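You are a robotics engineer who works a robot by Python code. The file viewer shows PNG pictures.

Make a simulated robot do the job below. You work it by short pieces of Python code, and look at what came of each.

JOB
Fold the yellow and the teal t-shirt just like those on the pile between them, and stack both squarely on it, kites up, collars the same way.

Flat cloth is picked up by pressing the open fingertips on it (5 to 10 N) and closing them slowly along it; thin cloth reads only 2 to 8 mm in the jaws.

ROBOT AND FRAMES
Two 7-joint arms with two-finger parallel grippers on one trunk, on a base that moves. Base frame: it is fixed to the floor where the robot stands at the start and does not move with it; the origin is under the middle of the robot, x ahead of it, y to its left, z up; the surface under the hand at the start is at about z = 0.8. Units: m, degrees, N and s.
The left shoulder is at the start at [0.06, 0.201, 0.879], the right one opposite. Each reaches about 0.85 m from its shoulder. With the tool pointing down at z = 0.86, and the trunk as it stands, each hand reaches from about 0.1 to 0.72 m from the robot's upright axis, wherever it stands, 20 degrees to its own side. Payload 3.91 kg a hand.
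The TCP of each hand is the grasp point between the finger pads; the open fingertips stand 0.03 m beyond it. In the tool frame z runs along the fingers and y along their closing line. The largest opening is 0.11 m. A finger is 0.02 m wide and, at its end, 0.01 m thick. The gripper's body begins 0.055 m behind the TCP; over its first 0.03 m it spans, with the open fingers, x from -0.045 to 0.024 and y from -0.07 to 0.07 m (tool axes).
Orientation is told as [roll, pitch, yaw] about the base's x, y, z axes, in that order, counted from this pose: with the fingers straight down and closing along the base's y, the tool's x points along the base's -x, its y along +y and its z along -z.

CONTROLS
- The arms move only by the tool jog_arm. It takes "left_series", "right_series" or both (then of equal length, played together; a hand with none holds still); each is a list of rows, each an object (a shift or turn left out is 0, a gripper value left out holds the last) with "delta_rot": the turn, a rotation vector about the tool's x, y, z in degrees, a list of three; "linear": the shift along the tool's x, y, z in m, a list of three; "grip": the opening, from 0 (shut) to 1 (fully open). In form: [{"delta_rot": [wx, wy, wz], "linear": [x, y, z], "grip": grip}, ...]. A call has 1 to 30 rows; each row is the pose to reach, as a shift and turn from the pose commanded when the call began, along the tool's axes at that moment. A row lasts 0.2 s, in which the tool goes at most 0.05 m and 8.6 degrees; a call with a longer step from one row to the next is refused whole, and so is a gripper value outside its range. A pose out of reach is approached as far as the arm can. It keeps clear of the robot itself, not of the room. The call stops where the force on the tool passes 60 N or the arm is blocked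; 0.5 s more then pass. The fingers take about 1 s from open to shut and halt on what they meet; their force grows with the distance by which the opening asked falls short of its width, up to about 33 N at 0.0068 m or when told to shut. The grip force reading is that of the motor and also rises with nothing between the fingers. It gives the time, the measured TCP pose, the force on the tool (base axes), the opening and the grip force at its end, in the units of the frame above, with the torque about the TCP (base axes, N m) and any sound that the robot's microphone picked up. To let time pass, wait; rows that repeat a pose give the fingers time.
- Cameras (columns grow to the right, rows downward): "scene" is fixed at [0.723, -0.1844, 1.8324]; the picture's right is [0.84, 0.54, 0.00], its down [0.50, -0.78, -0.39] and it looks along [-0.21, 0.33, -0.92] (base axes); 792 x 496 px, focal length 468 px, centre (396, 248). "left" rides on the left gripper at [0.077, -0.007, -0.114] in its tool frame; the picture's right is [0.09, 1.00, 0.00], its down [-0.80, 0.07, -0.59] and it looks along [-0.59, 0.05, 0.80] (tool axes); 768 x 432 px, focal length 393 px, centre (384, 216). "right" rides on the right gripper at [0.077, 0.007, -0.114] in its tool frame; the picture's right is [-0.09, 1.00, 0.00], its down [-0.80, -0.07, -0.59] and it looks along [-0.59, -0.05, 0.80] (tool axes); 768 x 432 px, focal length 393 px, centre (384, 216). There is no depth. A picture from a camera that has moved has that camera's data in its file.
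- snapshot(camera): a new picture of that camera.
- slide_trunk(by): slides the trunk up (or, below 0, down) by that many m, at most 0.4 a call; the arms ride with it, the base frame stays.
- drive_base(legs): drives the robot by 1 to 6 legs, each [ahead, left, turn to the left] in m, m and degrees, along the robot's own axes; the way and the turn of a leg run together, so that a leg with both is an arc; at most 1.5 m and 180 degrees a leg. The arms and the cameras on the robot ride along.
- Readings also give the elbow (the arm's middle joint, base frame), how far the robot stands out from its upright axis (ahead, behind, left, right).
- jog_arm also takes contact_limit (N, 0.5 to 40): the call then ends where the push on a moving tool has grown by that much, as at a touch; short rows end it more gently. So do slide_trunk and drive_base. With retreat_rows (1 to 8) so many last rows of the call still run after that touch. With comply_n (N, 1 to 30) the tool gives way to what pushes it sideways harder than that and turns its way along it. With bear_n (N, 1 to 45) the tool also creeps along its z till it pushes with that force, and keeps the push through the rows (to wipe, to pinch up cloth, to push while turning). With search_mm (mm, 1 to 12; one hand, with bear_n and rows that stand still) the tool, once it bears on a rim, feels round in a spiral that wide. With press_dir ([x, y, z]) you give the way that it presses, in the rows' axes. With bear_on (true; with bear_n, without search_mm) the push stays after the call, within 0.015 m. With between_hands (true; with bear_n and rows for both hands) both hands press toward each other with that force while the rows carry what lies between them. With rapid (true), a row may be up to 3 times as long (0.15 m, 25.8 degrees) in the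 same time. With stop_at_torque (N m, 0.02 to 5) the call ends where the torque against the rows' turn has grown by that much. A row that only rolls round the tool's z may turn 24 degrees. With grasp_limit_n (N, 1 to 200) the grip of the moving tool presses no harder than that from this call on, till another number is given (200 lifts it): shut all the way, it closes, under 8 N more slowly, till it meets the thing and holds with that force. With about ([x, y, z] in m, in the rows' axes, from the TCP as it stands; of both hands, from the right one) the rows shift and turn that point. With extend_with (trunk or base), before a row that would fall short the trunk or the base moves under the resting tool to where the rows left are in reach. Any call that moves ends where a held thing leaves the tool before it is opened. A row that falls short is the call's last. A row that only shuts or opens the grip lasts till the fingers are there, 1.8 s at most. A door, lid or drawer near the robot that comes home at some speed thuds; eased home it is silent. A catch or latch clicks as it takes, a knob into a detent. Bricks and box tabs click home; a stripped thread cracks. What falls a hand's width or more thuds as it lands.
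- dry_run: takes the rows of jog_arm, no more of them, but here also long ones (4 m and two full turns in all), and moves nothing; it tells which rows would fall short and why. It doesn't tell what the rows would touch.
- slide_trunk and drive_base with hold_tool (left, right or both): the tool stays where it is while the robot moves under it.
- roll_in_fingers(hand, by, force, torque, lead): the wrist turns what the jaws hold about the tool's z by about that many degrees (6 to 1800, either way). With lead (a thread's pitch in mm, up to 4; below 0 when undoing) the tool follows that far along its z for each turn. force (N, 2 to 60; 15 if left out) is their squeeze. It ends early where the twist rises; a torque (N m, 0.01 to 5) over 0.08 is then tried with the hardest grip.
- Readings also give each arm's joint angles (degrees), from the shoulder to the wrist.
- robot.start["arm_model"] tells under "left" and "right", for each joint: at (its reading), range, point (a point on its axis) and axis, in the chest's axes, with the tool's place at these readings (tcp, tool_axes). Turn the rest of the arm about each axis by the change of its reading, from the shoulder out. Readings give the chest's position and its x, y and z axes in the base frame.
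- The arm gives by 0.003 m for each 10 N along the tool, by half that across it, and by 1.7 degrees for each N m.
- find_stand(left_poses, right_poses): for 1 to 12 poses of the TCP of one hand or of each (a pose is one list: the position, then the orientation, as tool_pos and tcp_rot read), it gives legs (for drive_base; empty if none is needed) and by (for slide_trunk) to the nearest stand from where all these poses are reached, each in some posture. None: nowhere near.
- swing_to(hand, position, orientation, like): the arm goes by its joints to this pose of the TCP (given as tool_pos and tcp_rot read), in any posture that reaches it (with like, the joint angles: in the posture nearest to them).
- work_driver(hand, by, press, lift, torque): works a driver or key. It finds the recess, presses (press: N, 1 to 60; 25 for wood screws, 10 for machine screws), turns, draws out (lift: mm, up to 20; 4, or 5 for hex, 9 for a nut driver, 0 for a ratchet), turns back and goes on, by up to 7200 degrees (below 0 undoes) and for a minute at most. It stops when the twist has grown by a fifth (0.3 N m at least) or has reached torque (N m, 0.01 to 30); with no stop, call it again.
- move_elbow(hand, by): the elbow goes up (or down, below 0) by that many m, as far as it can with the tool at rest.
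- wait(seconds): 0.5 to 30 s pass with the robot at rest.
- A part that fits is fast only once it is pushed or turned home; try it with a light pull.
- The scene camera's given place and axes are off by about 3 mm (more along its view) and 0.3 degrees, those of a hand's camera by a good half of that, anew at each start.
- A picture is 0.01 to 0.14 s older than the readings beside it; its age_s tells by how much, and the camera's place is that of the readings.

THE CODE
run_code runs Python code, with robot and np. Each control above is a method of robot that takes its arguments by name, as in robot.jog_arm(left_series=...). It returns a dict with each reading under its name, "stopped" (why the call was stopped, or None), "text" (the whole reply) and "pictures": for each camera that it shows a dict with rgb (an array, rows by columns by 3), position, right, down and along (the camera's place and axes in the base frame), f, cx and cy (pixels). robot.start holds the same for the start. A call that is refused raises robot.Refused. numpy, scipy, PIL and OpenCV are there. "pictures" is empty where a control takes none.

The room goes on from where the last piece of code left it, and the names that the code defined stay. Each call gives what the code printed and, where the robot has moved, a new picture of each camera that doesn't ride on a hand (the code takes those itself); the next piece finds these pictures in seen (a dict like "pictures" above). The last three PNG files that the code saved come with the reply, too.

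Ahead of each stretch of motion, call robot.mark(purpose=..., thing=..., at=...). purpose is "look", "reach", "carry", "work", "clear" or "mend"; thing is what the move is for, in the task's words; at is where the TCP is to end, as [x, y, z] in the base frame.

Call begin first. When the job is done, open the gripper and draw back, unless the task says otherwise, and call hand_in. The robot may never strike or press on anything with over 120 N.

Request:
begin()

```text
The code runs in /workdir/runs/start0.
clock: 0.0
left_tool_pos: [0.3825, 0.396, 1.1077]
left_tcp_rot: [0.0, 0.0, 0.0]
left_force: [0.0, 0.0, 0.0]
left_wrist_torque: [0.0, 0.0, 0.0]
left_grip_width: 0.11
left_grasp_force: 0.0
left_joint angles: [2.7, 7.4, -3.8, 55.9, -21.2, 112.8, -15.4]
left_elbow: [0.103, 0.318, 1.193]
right_tool_pos: [0.4449, 0.0219, 1.0533]
right_tcp_rot: [0.0, 0.1, -0.1]
right_force: [0.0, 0.0, 0.0]
right_wrist_torque: [0.0, 0.0, 0.0]
right_grip_width: 0.11
right_grasp_force: 0.1
right_joint angles: [-44.1, 36.3, -5.3, 52.1, -12.5, 104.2, 37.7]
right_elbow: [0.204, -0.164, 1.182]
trunk travel left (down, up): [-0.323, 0.267]
robot x, y, heading: [-0.0013, -0.0013, -0.1]
stands out: [0.5, 0.29, 0.47, 0.3]
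chest position: [0.0014, 0.0008, 0.8783]
chest axes: [[1.0, 0.0, -0.0016], [0.0, 1.0, -0.001], [0.0016, 0.001, 1.0]]
at 0 s; pictures: scene
```

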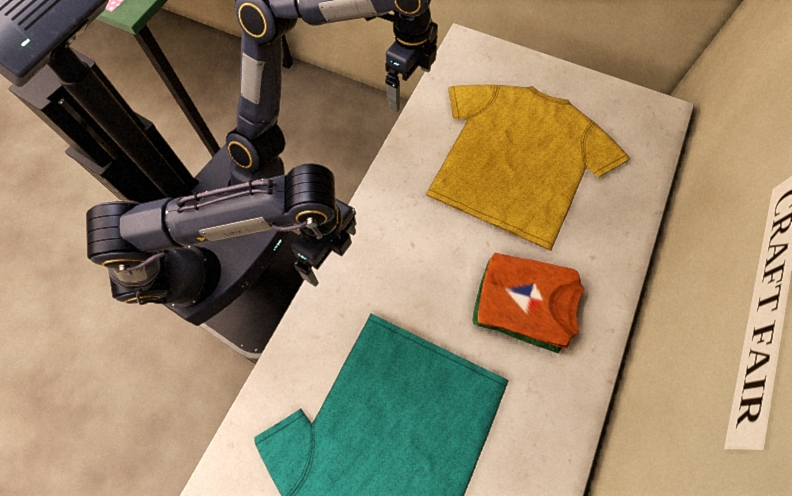

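```python
from PIL import Image
import cv2, json
print(robot.start.keys())
print(robot.start['text'])
print(json.dumps(robot.start['arm_model'],default=lambda o: o.tolist() if hasattr(o,'tolist') else str(o)))
pics={}
for c in ['scene','left','right']:
    r=robot.snapshot(camera=c)
    p=r['pictures'][c]; pics[c]=p
    print(c,{k:v for k,v in p.items() if k!='rgb'})
Image.fromarray(pics['scene']['rgb']).resize((1584,992),Image.LANCZOS).save('scene0.png')
Image.fromarray(pics['left']['rgb']).save('left0.png')
Image.fromarray(pics['right']['rgb']).save('right0.png')
```

```text
dict_keys(['stopped', 'text', 'clock', 'left_tool_pos', 'left_tcp_rot', 'left_force', 'left_wrist_torque', 'left_grip_width', 'left_grasp_force', 'left_joint angles', 'left_elbow', 'right_tool_pos', 'right_tcp_rot', 'right_force', 'right_wrist_torque', 'right_grip_width', 'right_grasp_force', 'right_joint angles', 'right_elbow', 'trunk travel left (down, up)', 'robot x, y, heading', 'stands out', 'chest position', 'chest axes', 'pictures', 'arm_model'])
clock: 0.0
left_tool_pos: [0.3825, 0.396, 1.1077]
left_tcp_rot: [0.0, 0.0, 0.0]
left_force: [0.0, 0.0, 0.0]
left_wrist_torque: [0.0, 0.0, 0.0]
left_grip_width: 0.11
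left_grasp_force: 0.0
left_joint angles: [2.7, 7.4, -3.8, 55.9, -21.2, 112.8, -15.4]
left_elbow: [0.103, 0.318, 1.193]
right_tool_pos: [0.4449, 0.0219, 1.0533]
right_tcp_rot: [0.0, 0.1, -0.1]
right_force: [0.0, 0.0, 0.0]
right_wrist_torque: [0.0, 0.0, 0.0]
right_grip_width: 0.11
right_grasp_force: 0.1
right_joint angles: [-44.1, 36.3, -5.3, 52.1, -12.5, 104.2, 37.7]
right_elbow: [0.204, -0.164, 1.182]
trunk travel left (down, up): [-0.323, 0.267]
robot x, y, heading: [-0.0013, -0.0013, -0.1]
stands out: [0.5, 0.29, 0.47, 0.3]
chest position: [0.0014, 0.0008, 0.8783]
chest axes: [[1.0, 0.0, -0.0016], [0.0, 1.0, -0.001], [0.0016, 0.001, 1.0]]
{"left": {"at": [2.72, 7.39, -3.8, 55.93, -21.16, 112.79, -15.43], "range": [[-129.0, 129.0], [-84.0, 118.0], [-147.0, 147.0], [2.0, 152.0], [-164.0, 164.0], [-115.0, 115.0], [-172.0, 172.0]], "point": [[0.0589, 0.1455, -0.1507], [0.0586, 0.2006, 0.0005], [0.0715, 0.2355, 0.0948], [0.1016, 0.3171, 0.3149], [0.1902, 0.3416, 0.3538], [0.3785, 0.3936, 0.4366], [0.3787, 0.3937, 0.3666]], "axis": [[-0.0015, 0.342, 0.9397], [-0.047, 0.9386, -0.3417], [-0.1271, -0.3449, -0.93], [-0.1126, 0.9366, -0.332], [-0.8876, -0.245, -0.3902], [-0.2663, 0.9639, 0.0004], [-0.0028, -0.0012, 1.0]], "slides": [false, false, false, false, false, false, false], "tcp": [0.379, 0.3938, 0.2316], "tool_axes": [[-1.0, -0.0003, -0.0028], [-0.0003, 1.0, 0.0012], [0.0028, 0.0012, -1.0]]}, "right": {"at": [-44.07, 36.3, -5.33, 52.14, -12.54, 104.24, 37.71], "range": [[-129.0, 129.0], [-84.0, 118.0], [-147.0, 147.0], [2.0, 152.0], [-164.0, 164.0], [-115.0, 115.0], [-172.0, 172.0]], "point": [[0.0589, -0.1469, -0.151], [0.0586, -0.2022, 0.0001], [0.1016, -0.1911, 0.0913], [0.2019, -0.1652, 0.304], [0.2785, -0.1062, 0.3289], [0.4412, 0.0193, 0.3817], [0.4413, 0.0195, 0.3117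]], "axis": [[0.0015, 0.3438, -0.9391], [-0.696, 0.6747, 0.2459], [0.4239, 0.1096, 0.8991], [-0.6391, 0.7396, 0.2112], [0.7669, 0.5915, 0.249], [-0.6109, 0.7917, 0.0009], [0.0019, 0.0026, -1.0]], "slides": [false, false, false, false, false, false, false], "tcp": [0.4416, 0.0199, 0.1767], "tool_axes": [[-1.0, 0.0009, -0.0019], [0.0009, 1.0, 0.0026], [0.0019, 0.0026, -1.0]]}}
scene {'position': array([ 0.723 , -0.1844,  1.8324]), 'right': array([0.8414, 0.5404, 0.    ]), 'down': array([ 0.498 , -0.7754, -0.3882]), 'along': array([-0.2098,  0.3266, -0.9216]), 'f': 467.6, 'cx': 396.0, 'cy': 248.0, 'age_s': 0.039}
left {'position': array([0.3051, 0.3883, 1.2219]), 'right': array([-8.820e-02,  9.961e-01, -4.000e-04]), 'down': array([0.802 , 0.0713, 0.5932]), 'along': array([ 0.5909,  0.0519, -0.8051]), 'f': 392.8, 'cx': 384.0, 'cy': 216.0, 'age_s': 0.019}
right {'position': array([0.3677, 0.0288, 1.1684]), 'right': array([8.90e-02, 9.96e-01, 3.00e-04]), 'down': array([ 0.8024, -0.0719,  0.5926]), 'along': array([ 0.5903, -0.0524, -0.8056]), 'f': 392.8, 'cx': 384.0, 'cy': 216.0, 'age_s': 0.023}
at 0 s; pictures: scene0.png, left0.png, right0.png
```

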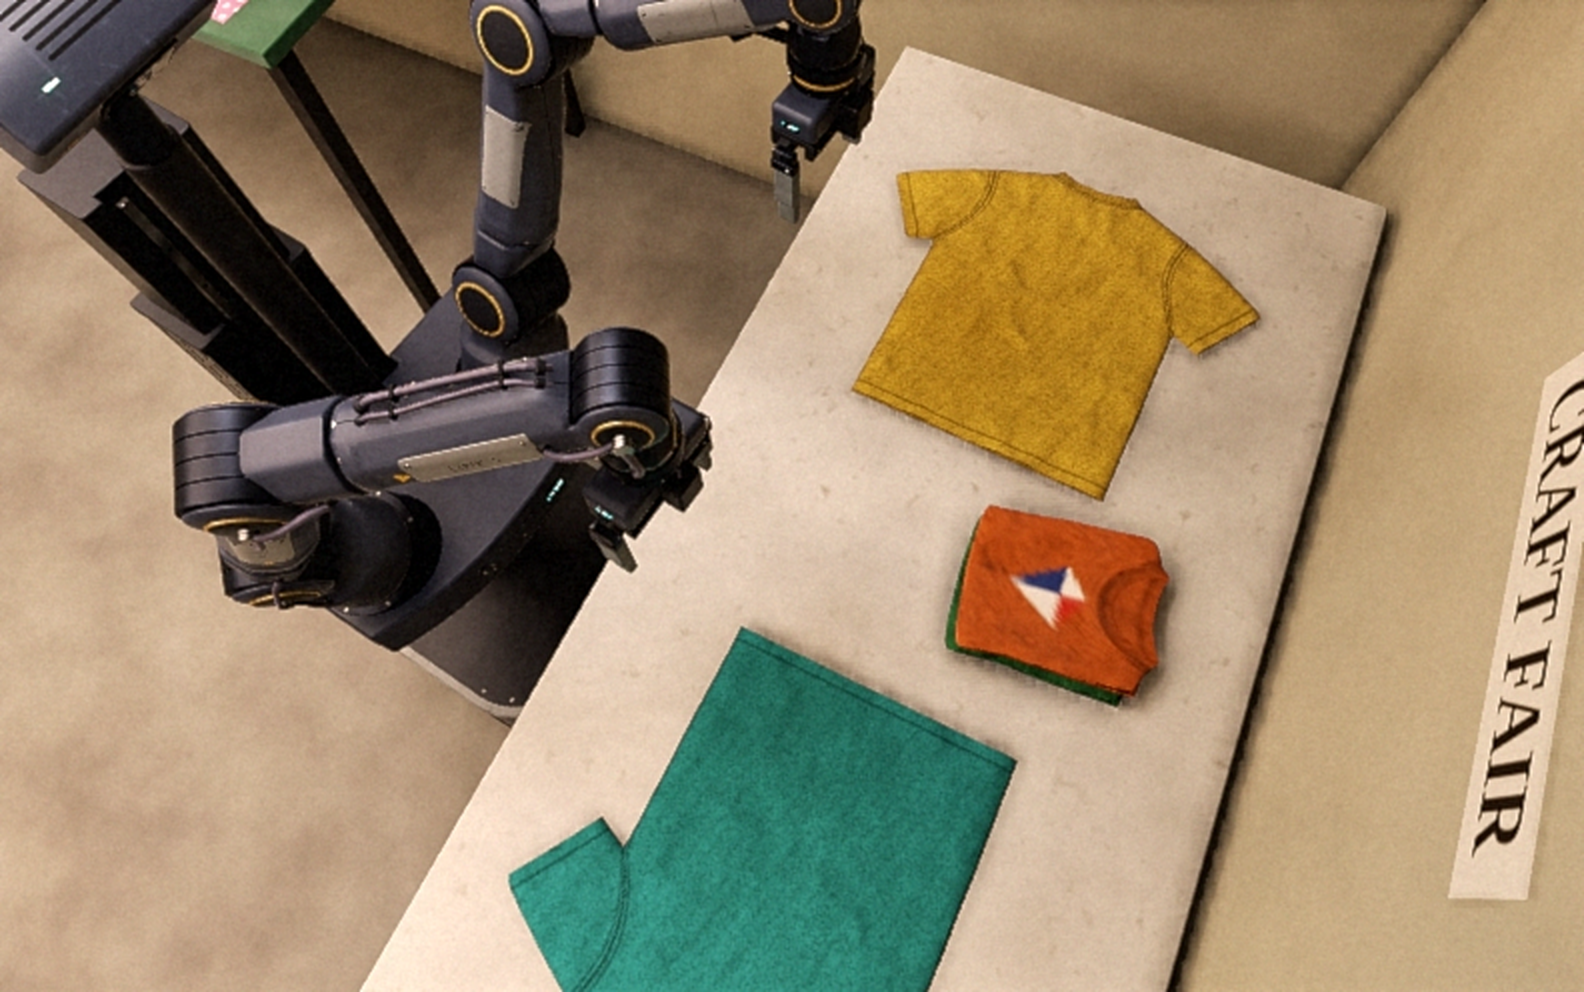

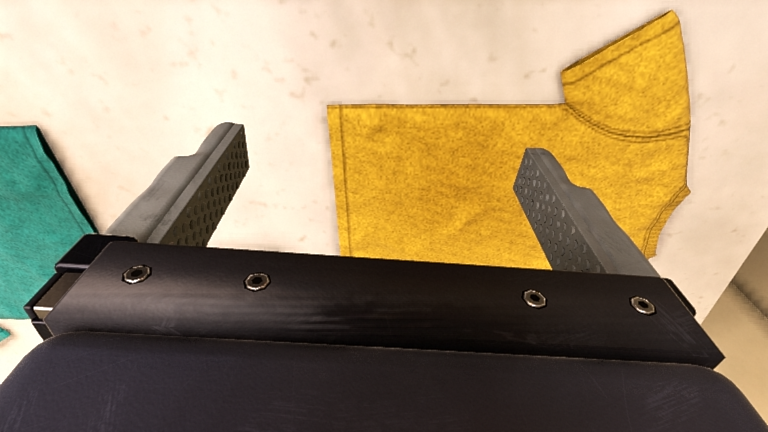

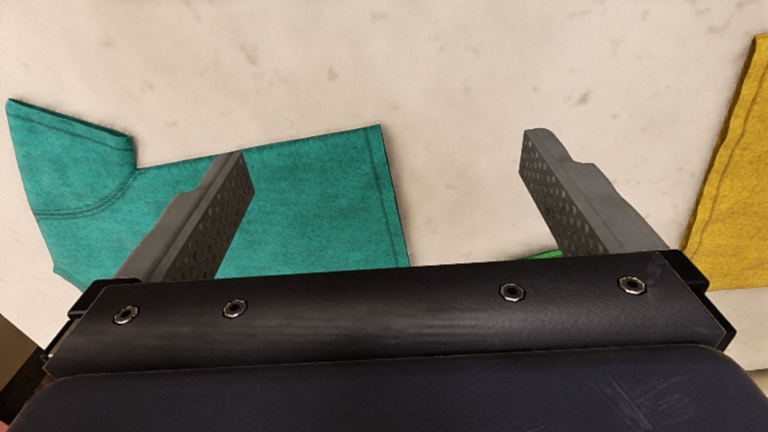

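```python
def ray(p,u,v):
    d=np.array(p['along'])+np.array(p['right'])*(u-p['cx'])/p['f']+np.array(p['down'])*(v-p['cy'])/p['f']
    return d/np.linalg.norm(d)
def bp(p,u,v,z=0.8):
    d=ray(p,u,v); o=np.array(p['position']); return o+d*(z-o[2])/d[2]
def proj(p,X):
    X=np.asarray(X,float)-p['position']; zz=X@p['along']
    return np.stack([p['cx']+p['f']*(X@p['right'])/zz,p['cy']+p['f']*(X@p['down'])/zz],-1)
def ortho(p,x0,x1,y0,y1,z=0.8,s=1000,grid=0.05,lab=True):
    # image: up=+x, left=+y
    H=int((x1-x0)*s);W=int((y1-y0)*s)
    xs=x1-(np.arange(H)+.5)/s; ys=y1-(np.arange(W)+.5)/s
    X=np.stack(np.broadcast_arrays(xs[:,None],ys[None,:],z),-1)
    uv=proj(p,X).astype(np.float32)-0.5
    im=cv2.remap(p['rgb'],uv[...,0],uv[...,1],cv2.INTER_CUBIC)
    im=np.ascontiguousarray(im)
    if grid:
        ov=im.copy()
        for x in np.arange(np.ceil(x0/grid)*grid,x1,grid):
            r=int((x1-x)*s); cv2.line(ov,(0,r),(W,r),(0,0,255),1)
        for y in np.arange(np.ceil(y0/grid)*grid,y1,grid):
            c=int((y1-y)*s); cv2.line(ov,(c,0),(c,H),(0,0,255),1)
        im=cv2.addWeighted(ov,.25,im,.75,0)
        for x in np.arange(np.ceil(x0/grid)*grid,x1,grid):
            r=int((x1-x)*s); cv2.putText(im,'%.2f'%x,(2,r-2),0,.4,(0,0,255),1)
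        for y in np.arange(np.ceil(y0/grid)*grid,y1,grid):
            c=int((y1-y)*s); cv2.putText(im,'%.2f'%y,(c+1,12),0,.4,(0,0,255),1)
    return im
def save(im,n): Image.fromarray(im).save(n)
def avgshot(c,n=6):
    ps=[robot.snapshot(camera=c)['pictures'][c] for i in range(n)]
    p=dict(ps[-1]); p['rgb']=np.mean([q['rgb'] for q in ps],0).astype(np.uint8); return p
S0=avgshot('scene',8)
save(ortho(S0,0.25,1.2,-0.75,0.95),'o_scene.png')
save(cv2.resize(S0['rgb'][230:370,450:610],None,fx=7,fy=7,interpolation=cv2.INTER_CUBIC),'pile.png')
def tri(obs):
    A=np.zeros((3,3));b=np.zeros(3)
    for p,u,v in obs:
        d=ray(p,u,v);M=np.eye(3)-np.outer(d,d);A+=M;b+=M@p['position']
    X=np.linalg.solve(A,b); return X,[np.round(proj(p,X)-[u,v],1) for p,u,v in obs]
print(tri([(S0,426,195),(pics['left'],327,105),(pics['right'],757,35)]))
print(tri([(S0,371,314),(pics['left'],38,125),(pics['right'],381,124)]))
print(tri([(S0,255,439),(pics['right'],8,99)]))
print(tri([(S0,448,87),(pics['left'],673,10)]))
```

```text
(array([0.47101214, 0.34174455, 0.80207895]), [array([-1.2, -0.2]), array([1.9, 2.9]), array([-2.1, -0.2])])
(array([0.52470777, 0.01245741, 0.79920596]), [array([-1.7,  0.2]), array([2.9, 2.6]), array([ 0.6, -0.1])])
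(array([ 0.47053573, -0.33301283,  0.80333671]), [array([-2.7, -0.1]), array([6.8, 3.7])])
(array([0.34532743, 0.67273461, 0.79817946]), [array([-0.2,  0.2]), array([0.6, 0.3])])
at 0 s; pictures: o_scene.png, pile.png
```

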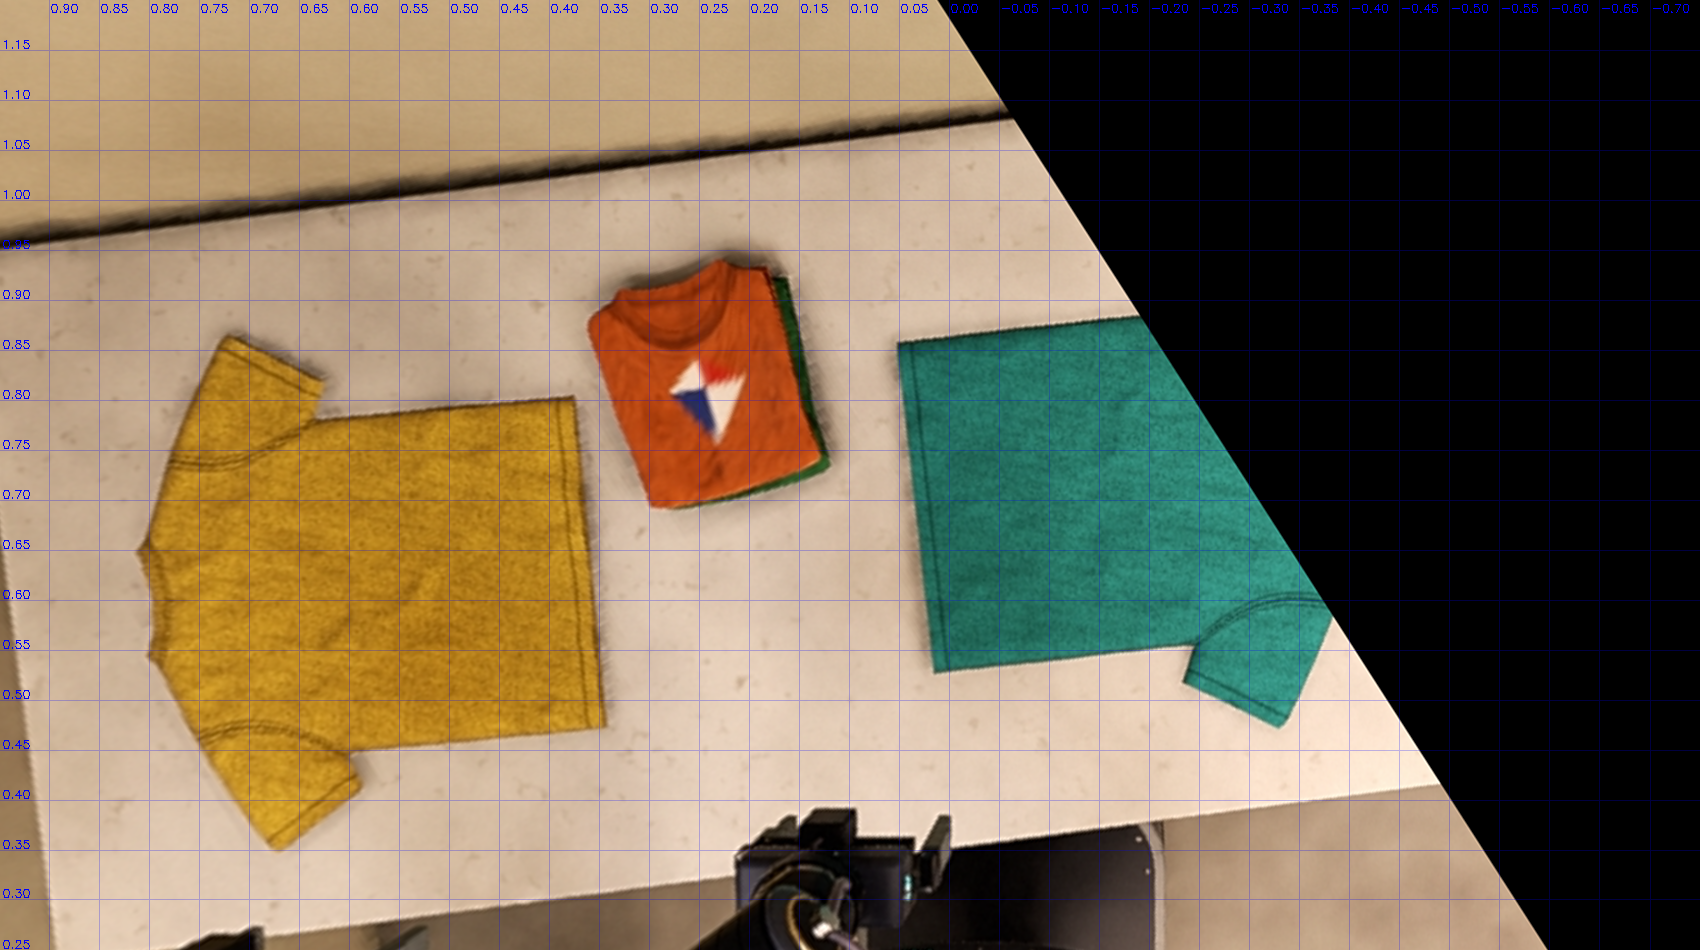

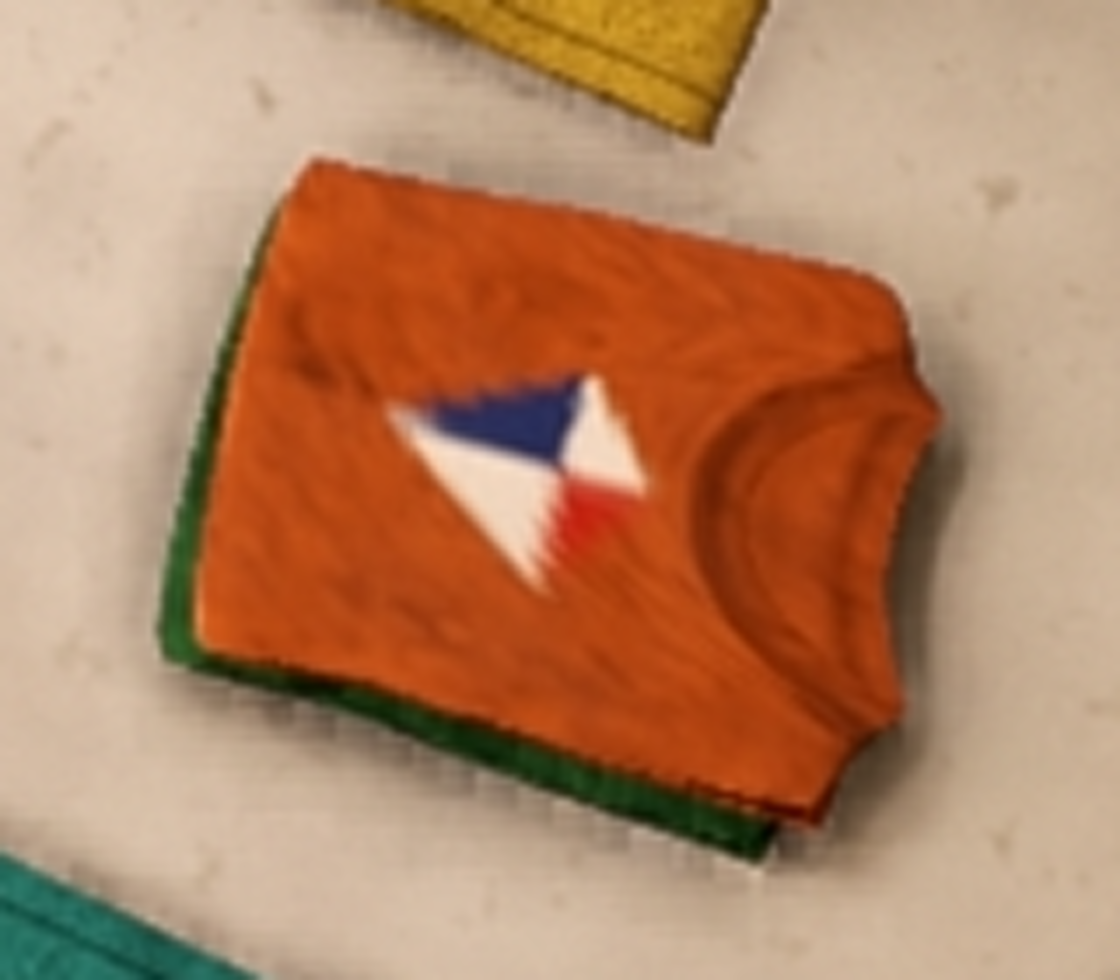

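```python
save(cv2.resize(S0['rgb'][60:400,0:400],None,fx=4,fy=4,interpolation=cv2.INTER_CUBIC),'rob.png')
g=(255*(S0['rgb'][60:400,0:400]/255.)**0.5).astype(np.uint8)
save(cv2.resize(g,None,fx=4,fy=4,interpolation=cv2.INTER_CUBIC),'rob.png')
for nm,uv in dict(led=(277,245),chestcorner=(197,324),chestfront=(290,258),basec=(250,359),basec2=(258,355),baseside=(202,326)).items():
    print(nm,[np.round(bp(S0,*uv,z),3).tolist() for z in (0.1,0.2,0.3,0.65,0.7,0.75)])
for uv in [(453,23),(693,103),(181,495),(584,495),(320,275)]:
    print(uv,np.round(bp(S0,*uv),3))
for L,R in [([[0.85,0.69,0.83,0,0,0]],[[0.79,0.385,0.83,0,0,0]]),
            ([[0.845,0.035,0.83,0,0,0]],[[0.95,-0.24,0.83,0,0,0]]),
            ([[0.88,0.32,0.87,0,0,0]],[[0.92,0.17,0.87,0,0,0]])]:
    try:
        r=robot.find_stand(left_poses=L,right_poses=R); print(r['text'])
    except Exception as e: print(e)
```

```text
led [[-0.082, 0.181, 0.1], [-0.036, 0.16, 0.2], [0.011, 0.139, 0.3], [0.174, 0.065, 0.65], [0.197, 0.055, 0.7], [0.22, 0.044, 0.75]]
chestcorner [[-0.134, -0.236, 0.1], [-0.084, -0.233, 0.2], [-0.035, -0.23, 0.3], [0.138, -0.22, 0.65], [0.163, -0.218, 0.7], [0.188, -0.217, 0.75]]
chestfront [[-0.003, 0.165, 0.1], [0.039, 0.145, 0.2], [0.081, 0.125, 0.3], [0.227, 0.054, 0.65], [0.248, 0.044, 0.7], [0.269, 0.034, 0.75]]
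basec [[0.118, -0.229, 0.1], [0.152, -0.227, 0.2], [0.187, -0.224, 0.3], [0.31, -0.215, 0.65], [0.327, -0.214, 0.7], [0.345, -0.212, 0.75]]
basec2 [[0.133, -0.202, 0.1], [0.167, -0.201, 0.2], [0.201, -0.2, 0.3], [0.32, -0.196, 0.65], [0.337, -0.196, 0.7], [0.354, -0.195, 0.75]]
baseside [[-0.113, -0.232, 0.1], [-0.064, -0.229, 0.2], [-0.016, -0.226, 0.3], [0.153, -0.217, 0.65], [0.177, -0.215, 0.7], [0.201, -0.214, 0.75]]
(453, 23) [0.236 0.891 0.8  ]
(693, 103) [0.942 0.989 0.8  ]
(181, 495) [ 0.417 -0.488  0.8  ]
(584, 495) [ 1.082 -0.061  0.8  ]
(320, 275) [0.375 0.028 0.8  ]
legs: [[0.375, 0.225, 0.0]]
by: 0.2
legs: [[0.375, 0.0, 0.0]]
by: 0.2
legs: [[0.375, 0.225, 0.0]]
by: 0.2
at 0 s; pictures: scene, rob.png
```

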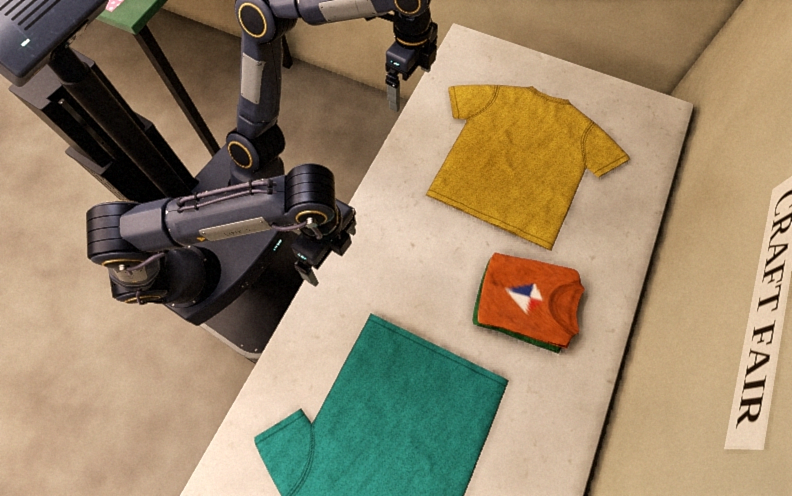

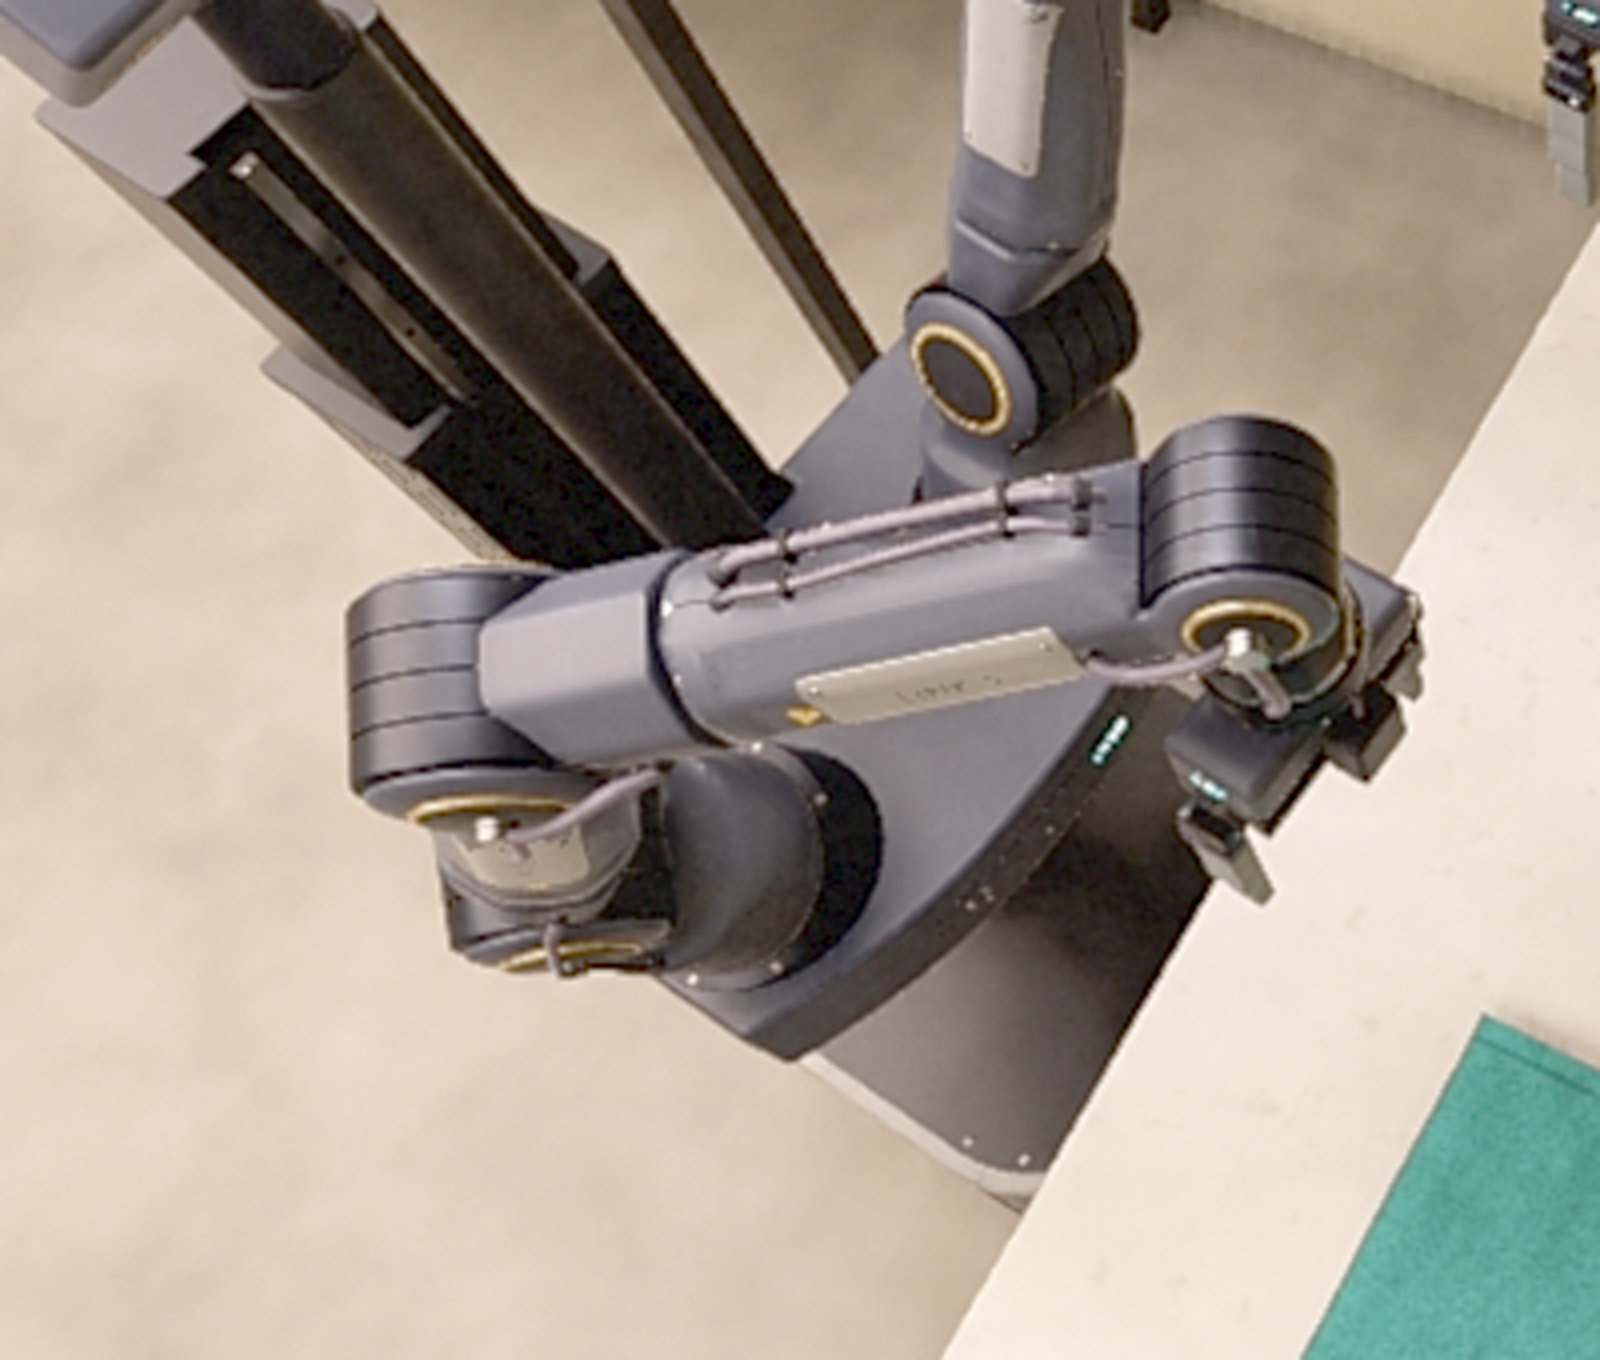

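```python
R0=avgshot('right',4); L0=avgshot('left',4)
for uv in [(0,317),(45,356)]: print(np.round(bp(R0,*uv),3))
for uv in [(768,229),(700,322)]: print(np.round(bp(L0,*uv),3))
for uv in [(8,99),(133,137),(135,168),(381,124),(35,213),(54,268)]: print(uv,np.round(bp(R0,*uv),3))
def fs(L,R):
    try:
        kw={}
        if L: kw['left_poses']=L
        if R: kw['right_poses']=R
        r=robot.find_stand(**kw); print(L,R,r['text'].replace('\n',' '))
    except Exception as e: print(e)
for x in (0.7,0.75,0.8,0.85,0.9,1.0,1.05,1.1,1.2):
    fs([[x,0.2,0.83,0,0,0]],None)
fs([[0.85,0.9,0.83,0,0,0]],[[0.85,0.7,0.83,0,0,0]])
fs([[0.95,-0.3,0.83,0,0,0]],[[0.95,-0.5,0.83,0,0,0]])
```

```text
[ 0.768 -0.56   0.8  ]
[ 0.863 -0.552  0.8  ]
[0.59 0.94 0.8 ]
[0.787 0.959 0.8  ]
(8, 99) [ 0.467 -0.34   0.8  ]
(133, 137) [ 0.516 -0.24   0.8  ]
(135, 168) [ 0.551 -0.254  0.8  ]
(381, 124) [0.524 0.012 0.8  ]
(35, 213) [ 0.597 -0.397  0.8  ]
(54, 268) [ 0.683 -0.426  0.8  ]
[[0.7, 0.2, 0.83, 0, 0, 0]] None legs: [[0.15, 0.0, 0.0]] by: 0.0
[[0.75, 0.2, 0.83, 0, 0, 0]] None legs: [[0.225, 0.0, 0.0]] by: 0.0
[[0.8, 0.2, 0.83, 0, 0, 0]] None legs: [[0.3, 0.0, 0.0]] by: 0.0
[[0.85, 0.2, 0.83, 0, 0, 0]] None legs: [[0.3, 0.0, 0.0]] by: 0.0
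[[0.9, 0.2, 0.83, 0, 0, 0]] None legs: [[0.3, 0.0, 0.0], [0.0, 0.0, -15.0]] by: 0.0
[[1.0, 0.2, 0.83, 0, 0, 0]] None legs: [[0.375, 0.0, 0.0], [0.0, 0.0, -15.0]] by: 0.2
[[1.05, 0.2, 0.83, 0, 0, 0]] None legs: [[0.375, -0.075, 0.0], [0.0, 0.0, -30.0]] by: 0.2
[[1.1, 0.2, 0.83, 0, 0, 0]] None legs: [[0.375, -0.075, 0.0], [0.0, 0.0, -30.0]] by: 0.2
[[1.2, 0.2, 0.83, 0, 0, 0]] None legs: None by: None
[[0.85, 0.9, 0.83, 0, 0, 0]] [[0.85, 0.7, 0.83, 0, 0, 0]] legs: [[0.3, 0.45, 0.0], [0.0, 0.0, 15.0]] by: 0.2
[[0.95, -0.3, 0.83, 0, 0, 0]] [[0.95, -0.5, 0.83, 0, 0, 0]] legs: [[0.375, -0.15, 0.0], [0.0, 0.0, -15.0]] by: 0.2
at 0 s; pictures: scene
```

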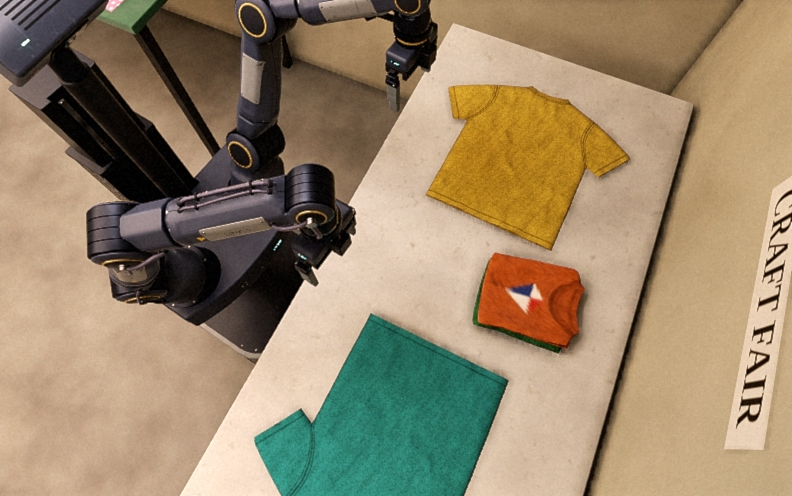

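```python
from scipy.spatial.transform import Rotation as Rot
th=np.radians(7.5); T0=np.array([0.351,0,0]); U=np.array([np.cos(th),np.sin(th),0]); V=np.array([-np.sin(th),np.cos(th),0]); Z=np.array([0,0,1.])
def uv(X): X=np.asarray(X,float); X=np.append(X,0)[:3]-T0; return np.round([X@U,X@V],3)
print('wall foot',[uv(bp(S0,*q,0)) for q in [(160,0),(235,35),(300,62),(400,97)]])
print('leg foot',uv(bp(S0,287,67,0)))
for z in (0.6,0.7,0.75,0.8): print(z,'green corner',uv(bp(S0,137,27,z)),uv(bp(S0,168,0,z)),uv(bp(S0,100,18,z)),'wallcorner',uv(bp(S0,672,92,z)))
# vertical line of wall corner
print([ (z,uv(bp(S0,742,0,z))) for z in (0.9,1.0,1.1,1.2)])
print('robot',uv([0,0]))
AM=robot.start['arm_model']
def fk(h,q):
    m=AM[h]; Rm=np.eye(3); t=np.zeros(3); pts=[];axs=[]
    for i in range(7):
        a=np.array(m['axis'][i]);a=a/np.linalg.norm(a);p=np.array(m['point'][i])
        pts.append(Rm@p+t);axs.append(Rm@a)
        Ri=Rot.from_rotvec(a*np.radians(q[i]-m['at'][i])).as_matrix()
        t=Rm@(p-Ri@p)+t; Rm=Rm@Ri
    return Rm@np.array(m['tcp'])+t, Rm@np.array(m['tool_axes']).T, np.array(pts),np.array(axs)
def ik(h,p,Rt,q0,it=60):
    q=np.array(q0,float); rg=np.array(AM[h]['range'])
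    for k in range(it):
        P,Rm,pts,axs=fk(h,q)
        e=np.r_[p-P,0.3*Rot.from_matrix(Rt@Rm.T).as_rotvec()]
        if np.linalg.norm(e)<3e-4: break
        J=np.r_[np.cross(axs,P-pts).T,0.3*axs.T]
        w=np.ones(7)
        for _ in range(2):
            Jw=J*w; dq=np.degrees(w*(Jw.T@np.linalg.solve(Jw@Jw.T+2e-4*np.eye(6),e)))
            w=np.where(((q<=rg[:,0]+2.01)&(dq<0))|((q>=rg[:,1]-2.01)&(dq>0)),0,w)
        dq*=min(1,15/np.abs(dq).max()); q=np.clip(q+dq,rg[:,0]+2,rg[:,1]-2)
    return q,np.linalg.norm(e)
R_DOWN=np.diag([-1.,1,-1])
def Rrpy(r): return Rot.from_euler('xyz',r,degrees=True).as_matrix()@R_DOWN
def Rtool(yaw,tilt=0,roll=0):
    # tilt>0: fingers point toward the hand's heading (away from robot at yaw 0)
    return Rot.from_euler('z',yaw,degrees=True).as_matrix()@Rot.from_euler('y',-tilt,degrees=True).as_matrix()@Rot.from_euler('x',roll,degrees=True).as_matrix()@R_DOWN
print(Rtool(0,30)[:,2])
# precise outlines
YS=ortho(S0,0.3,0.92,0.3,0.87,s=1800,grid=0.02); save(YS,'y.png')
save(ortho(L0,0.3,0.72,0.3,0.87,s=1800,grid=0.02),'yl.png')
```

```text
wall foot [array([-1.781,  1.25 ]), array([-1.268,  1.206]), array([-0.867,  1.191]), array([-0.31 ,  1.205])]
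leg foot [-0.91   1.134]
0.6 green corner [-1.078  0.619] [-1.058  0.777] [-1.226  0.598] wallcorner [0.715 1.139]
0.7 green corner [-0.962  0.55 ] [-0.944  0.695] [-1.098  0.531] wallcorner [0.685 1.028]
0.75 green corner [-0.905  0.515] [-0.887  0.654] [-1.035  0.497] wallcorner [0.67  0.972]
0.8 green corner [-0.847  0.481] [-0.83   0.613] [-0.971  0.463] wallcorner [0.655 0.917]
[(0.9, array([0.73 , 1.213])), (1.0, array([0.689, 1.058])), (1.1, array([0.648, 0.903])), (1.2, array([0.606, 0.748]))]
robot [-0.348  0.046]
[ 0.5        0.        -0.8660254]
at 0 s; pictures: y.png, yl.png
```

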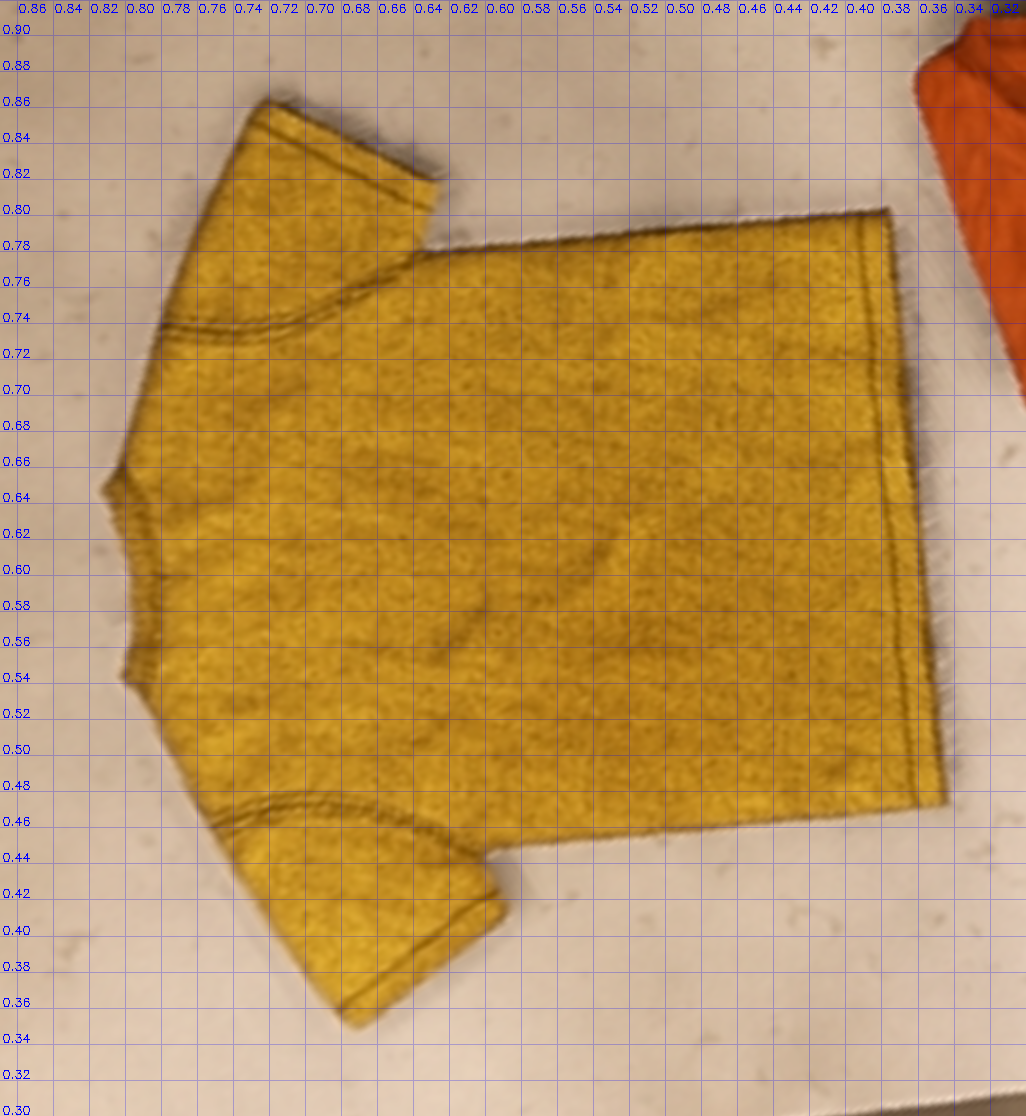

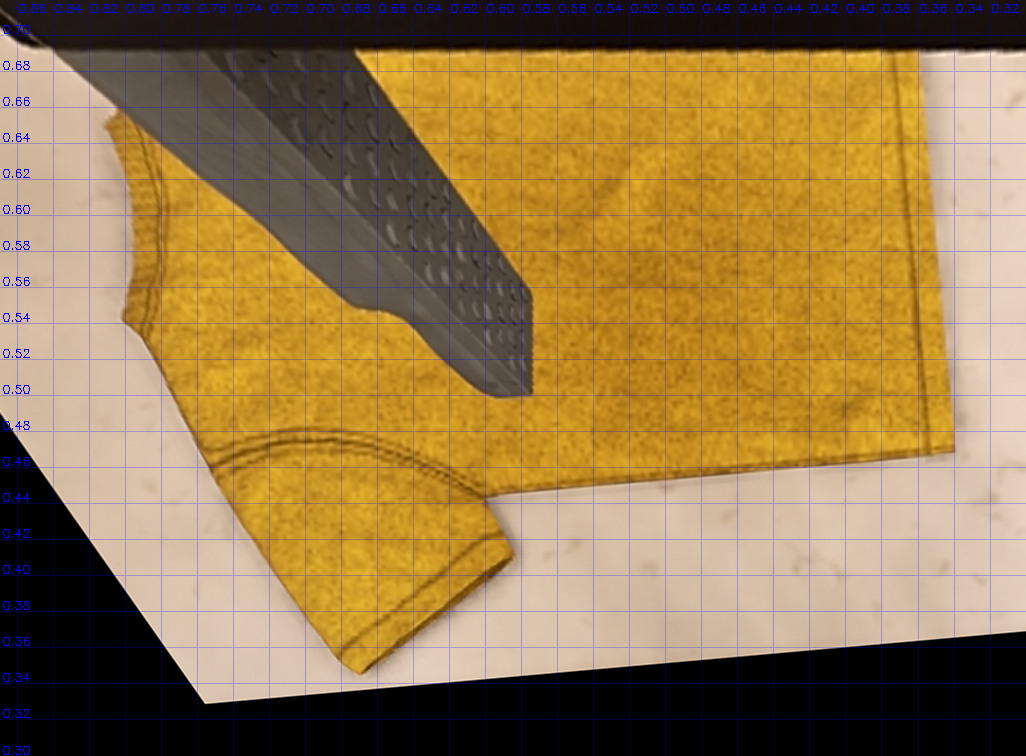

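```python
def crop(p,x0,y0,x1,y1,f,g=1.0):
    im=cv2.resize(p['rgb'][y0:y1,x0:x1],None,fx=f,fy=f,interpolation=cv2.INTER_CUBIC)
    return (255*(im/255.)**g).astype(np.uint8)
save(np.hstack([crop(L0,0,105,130,265,6,.6),crop(L0,550,0,710,160,6,.8)]),'z1.png')
save(np.hstack([crop(R0,0,80,160,280,5,.6),crop(R0,660,20,768,220,5,.8),crop(R0,350,100,450,300,5,.7)]),'z2.png')
save(crop(R0,500,230,600,280,10,.7),'z3.png')
```

```text
at 0 s; pictures: z1.png, z2.png, z3.png
```

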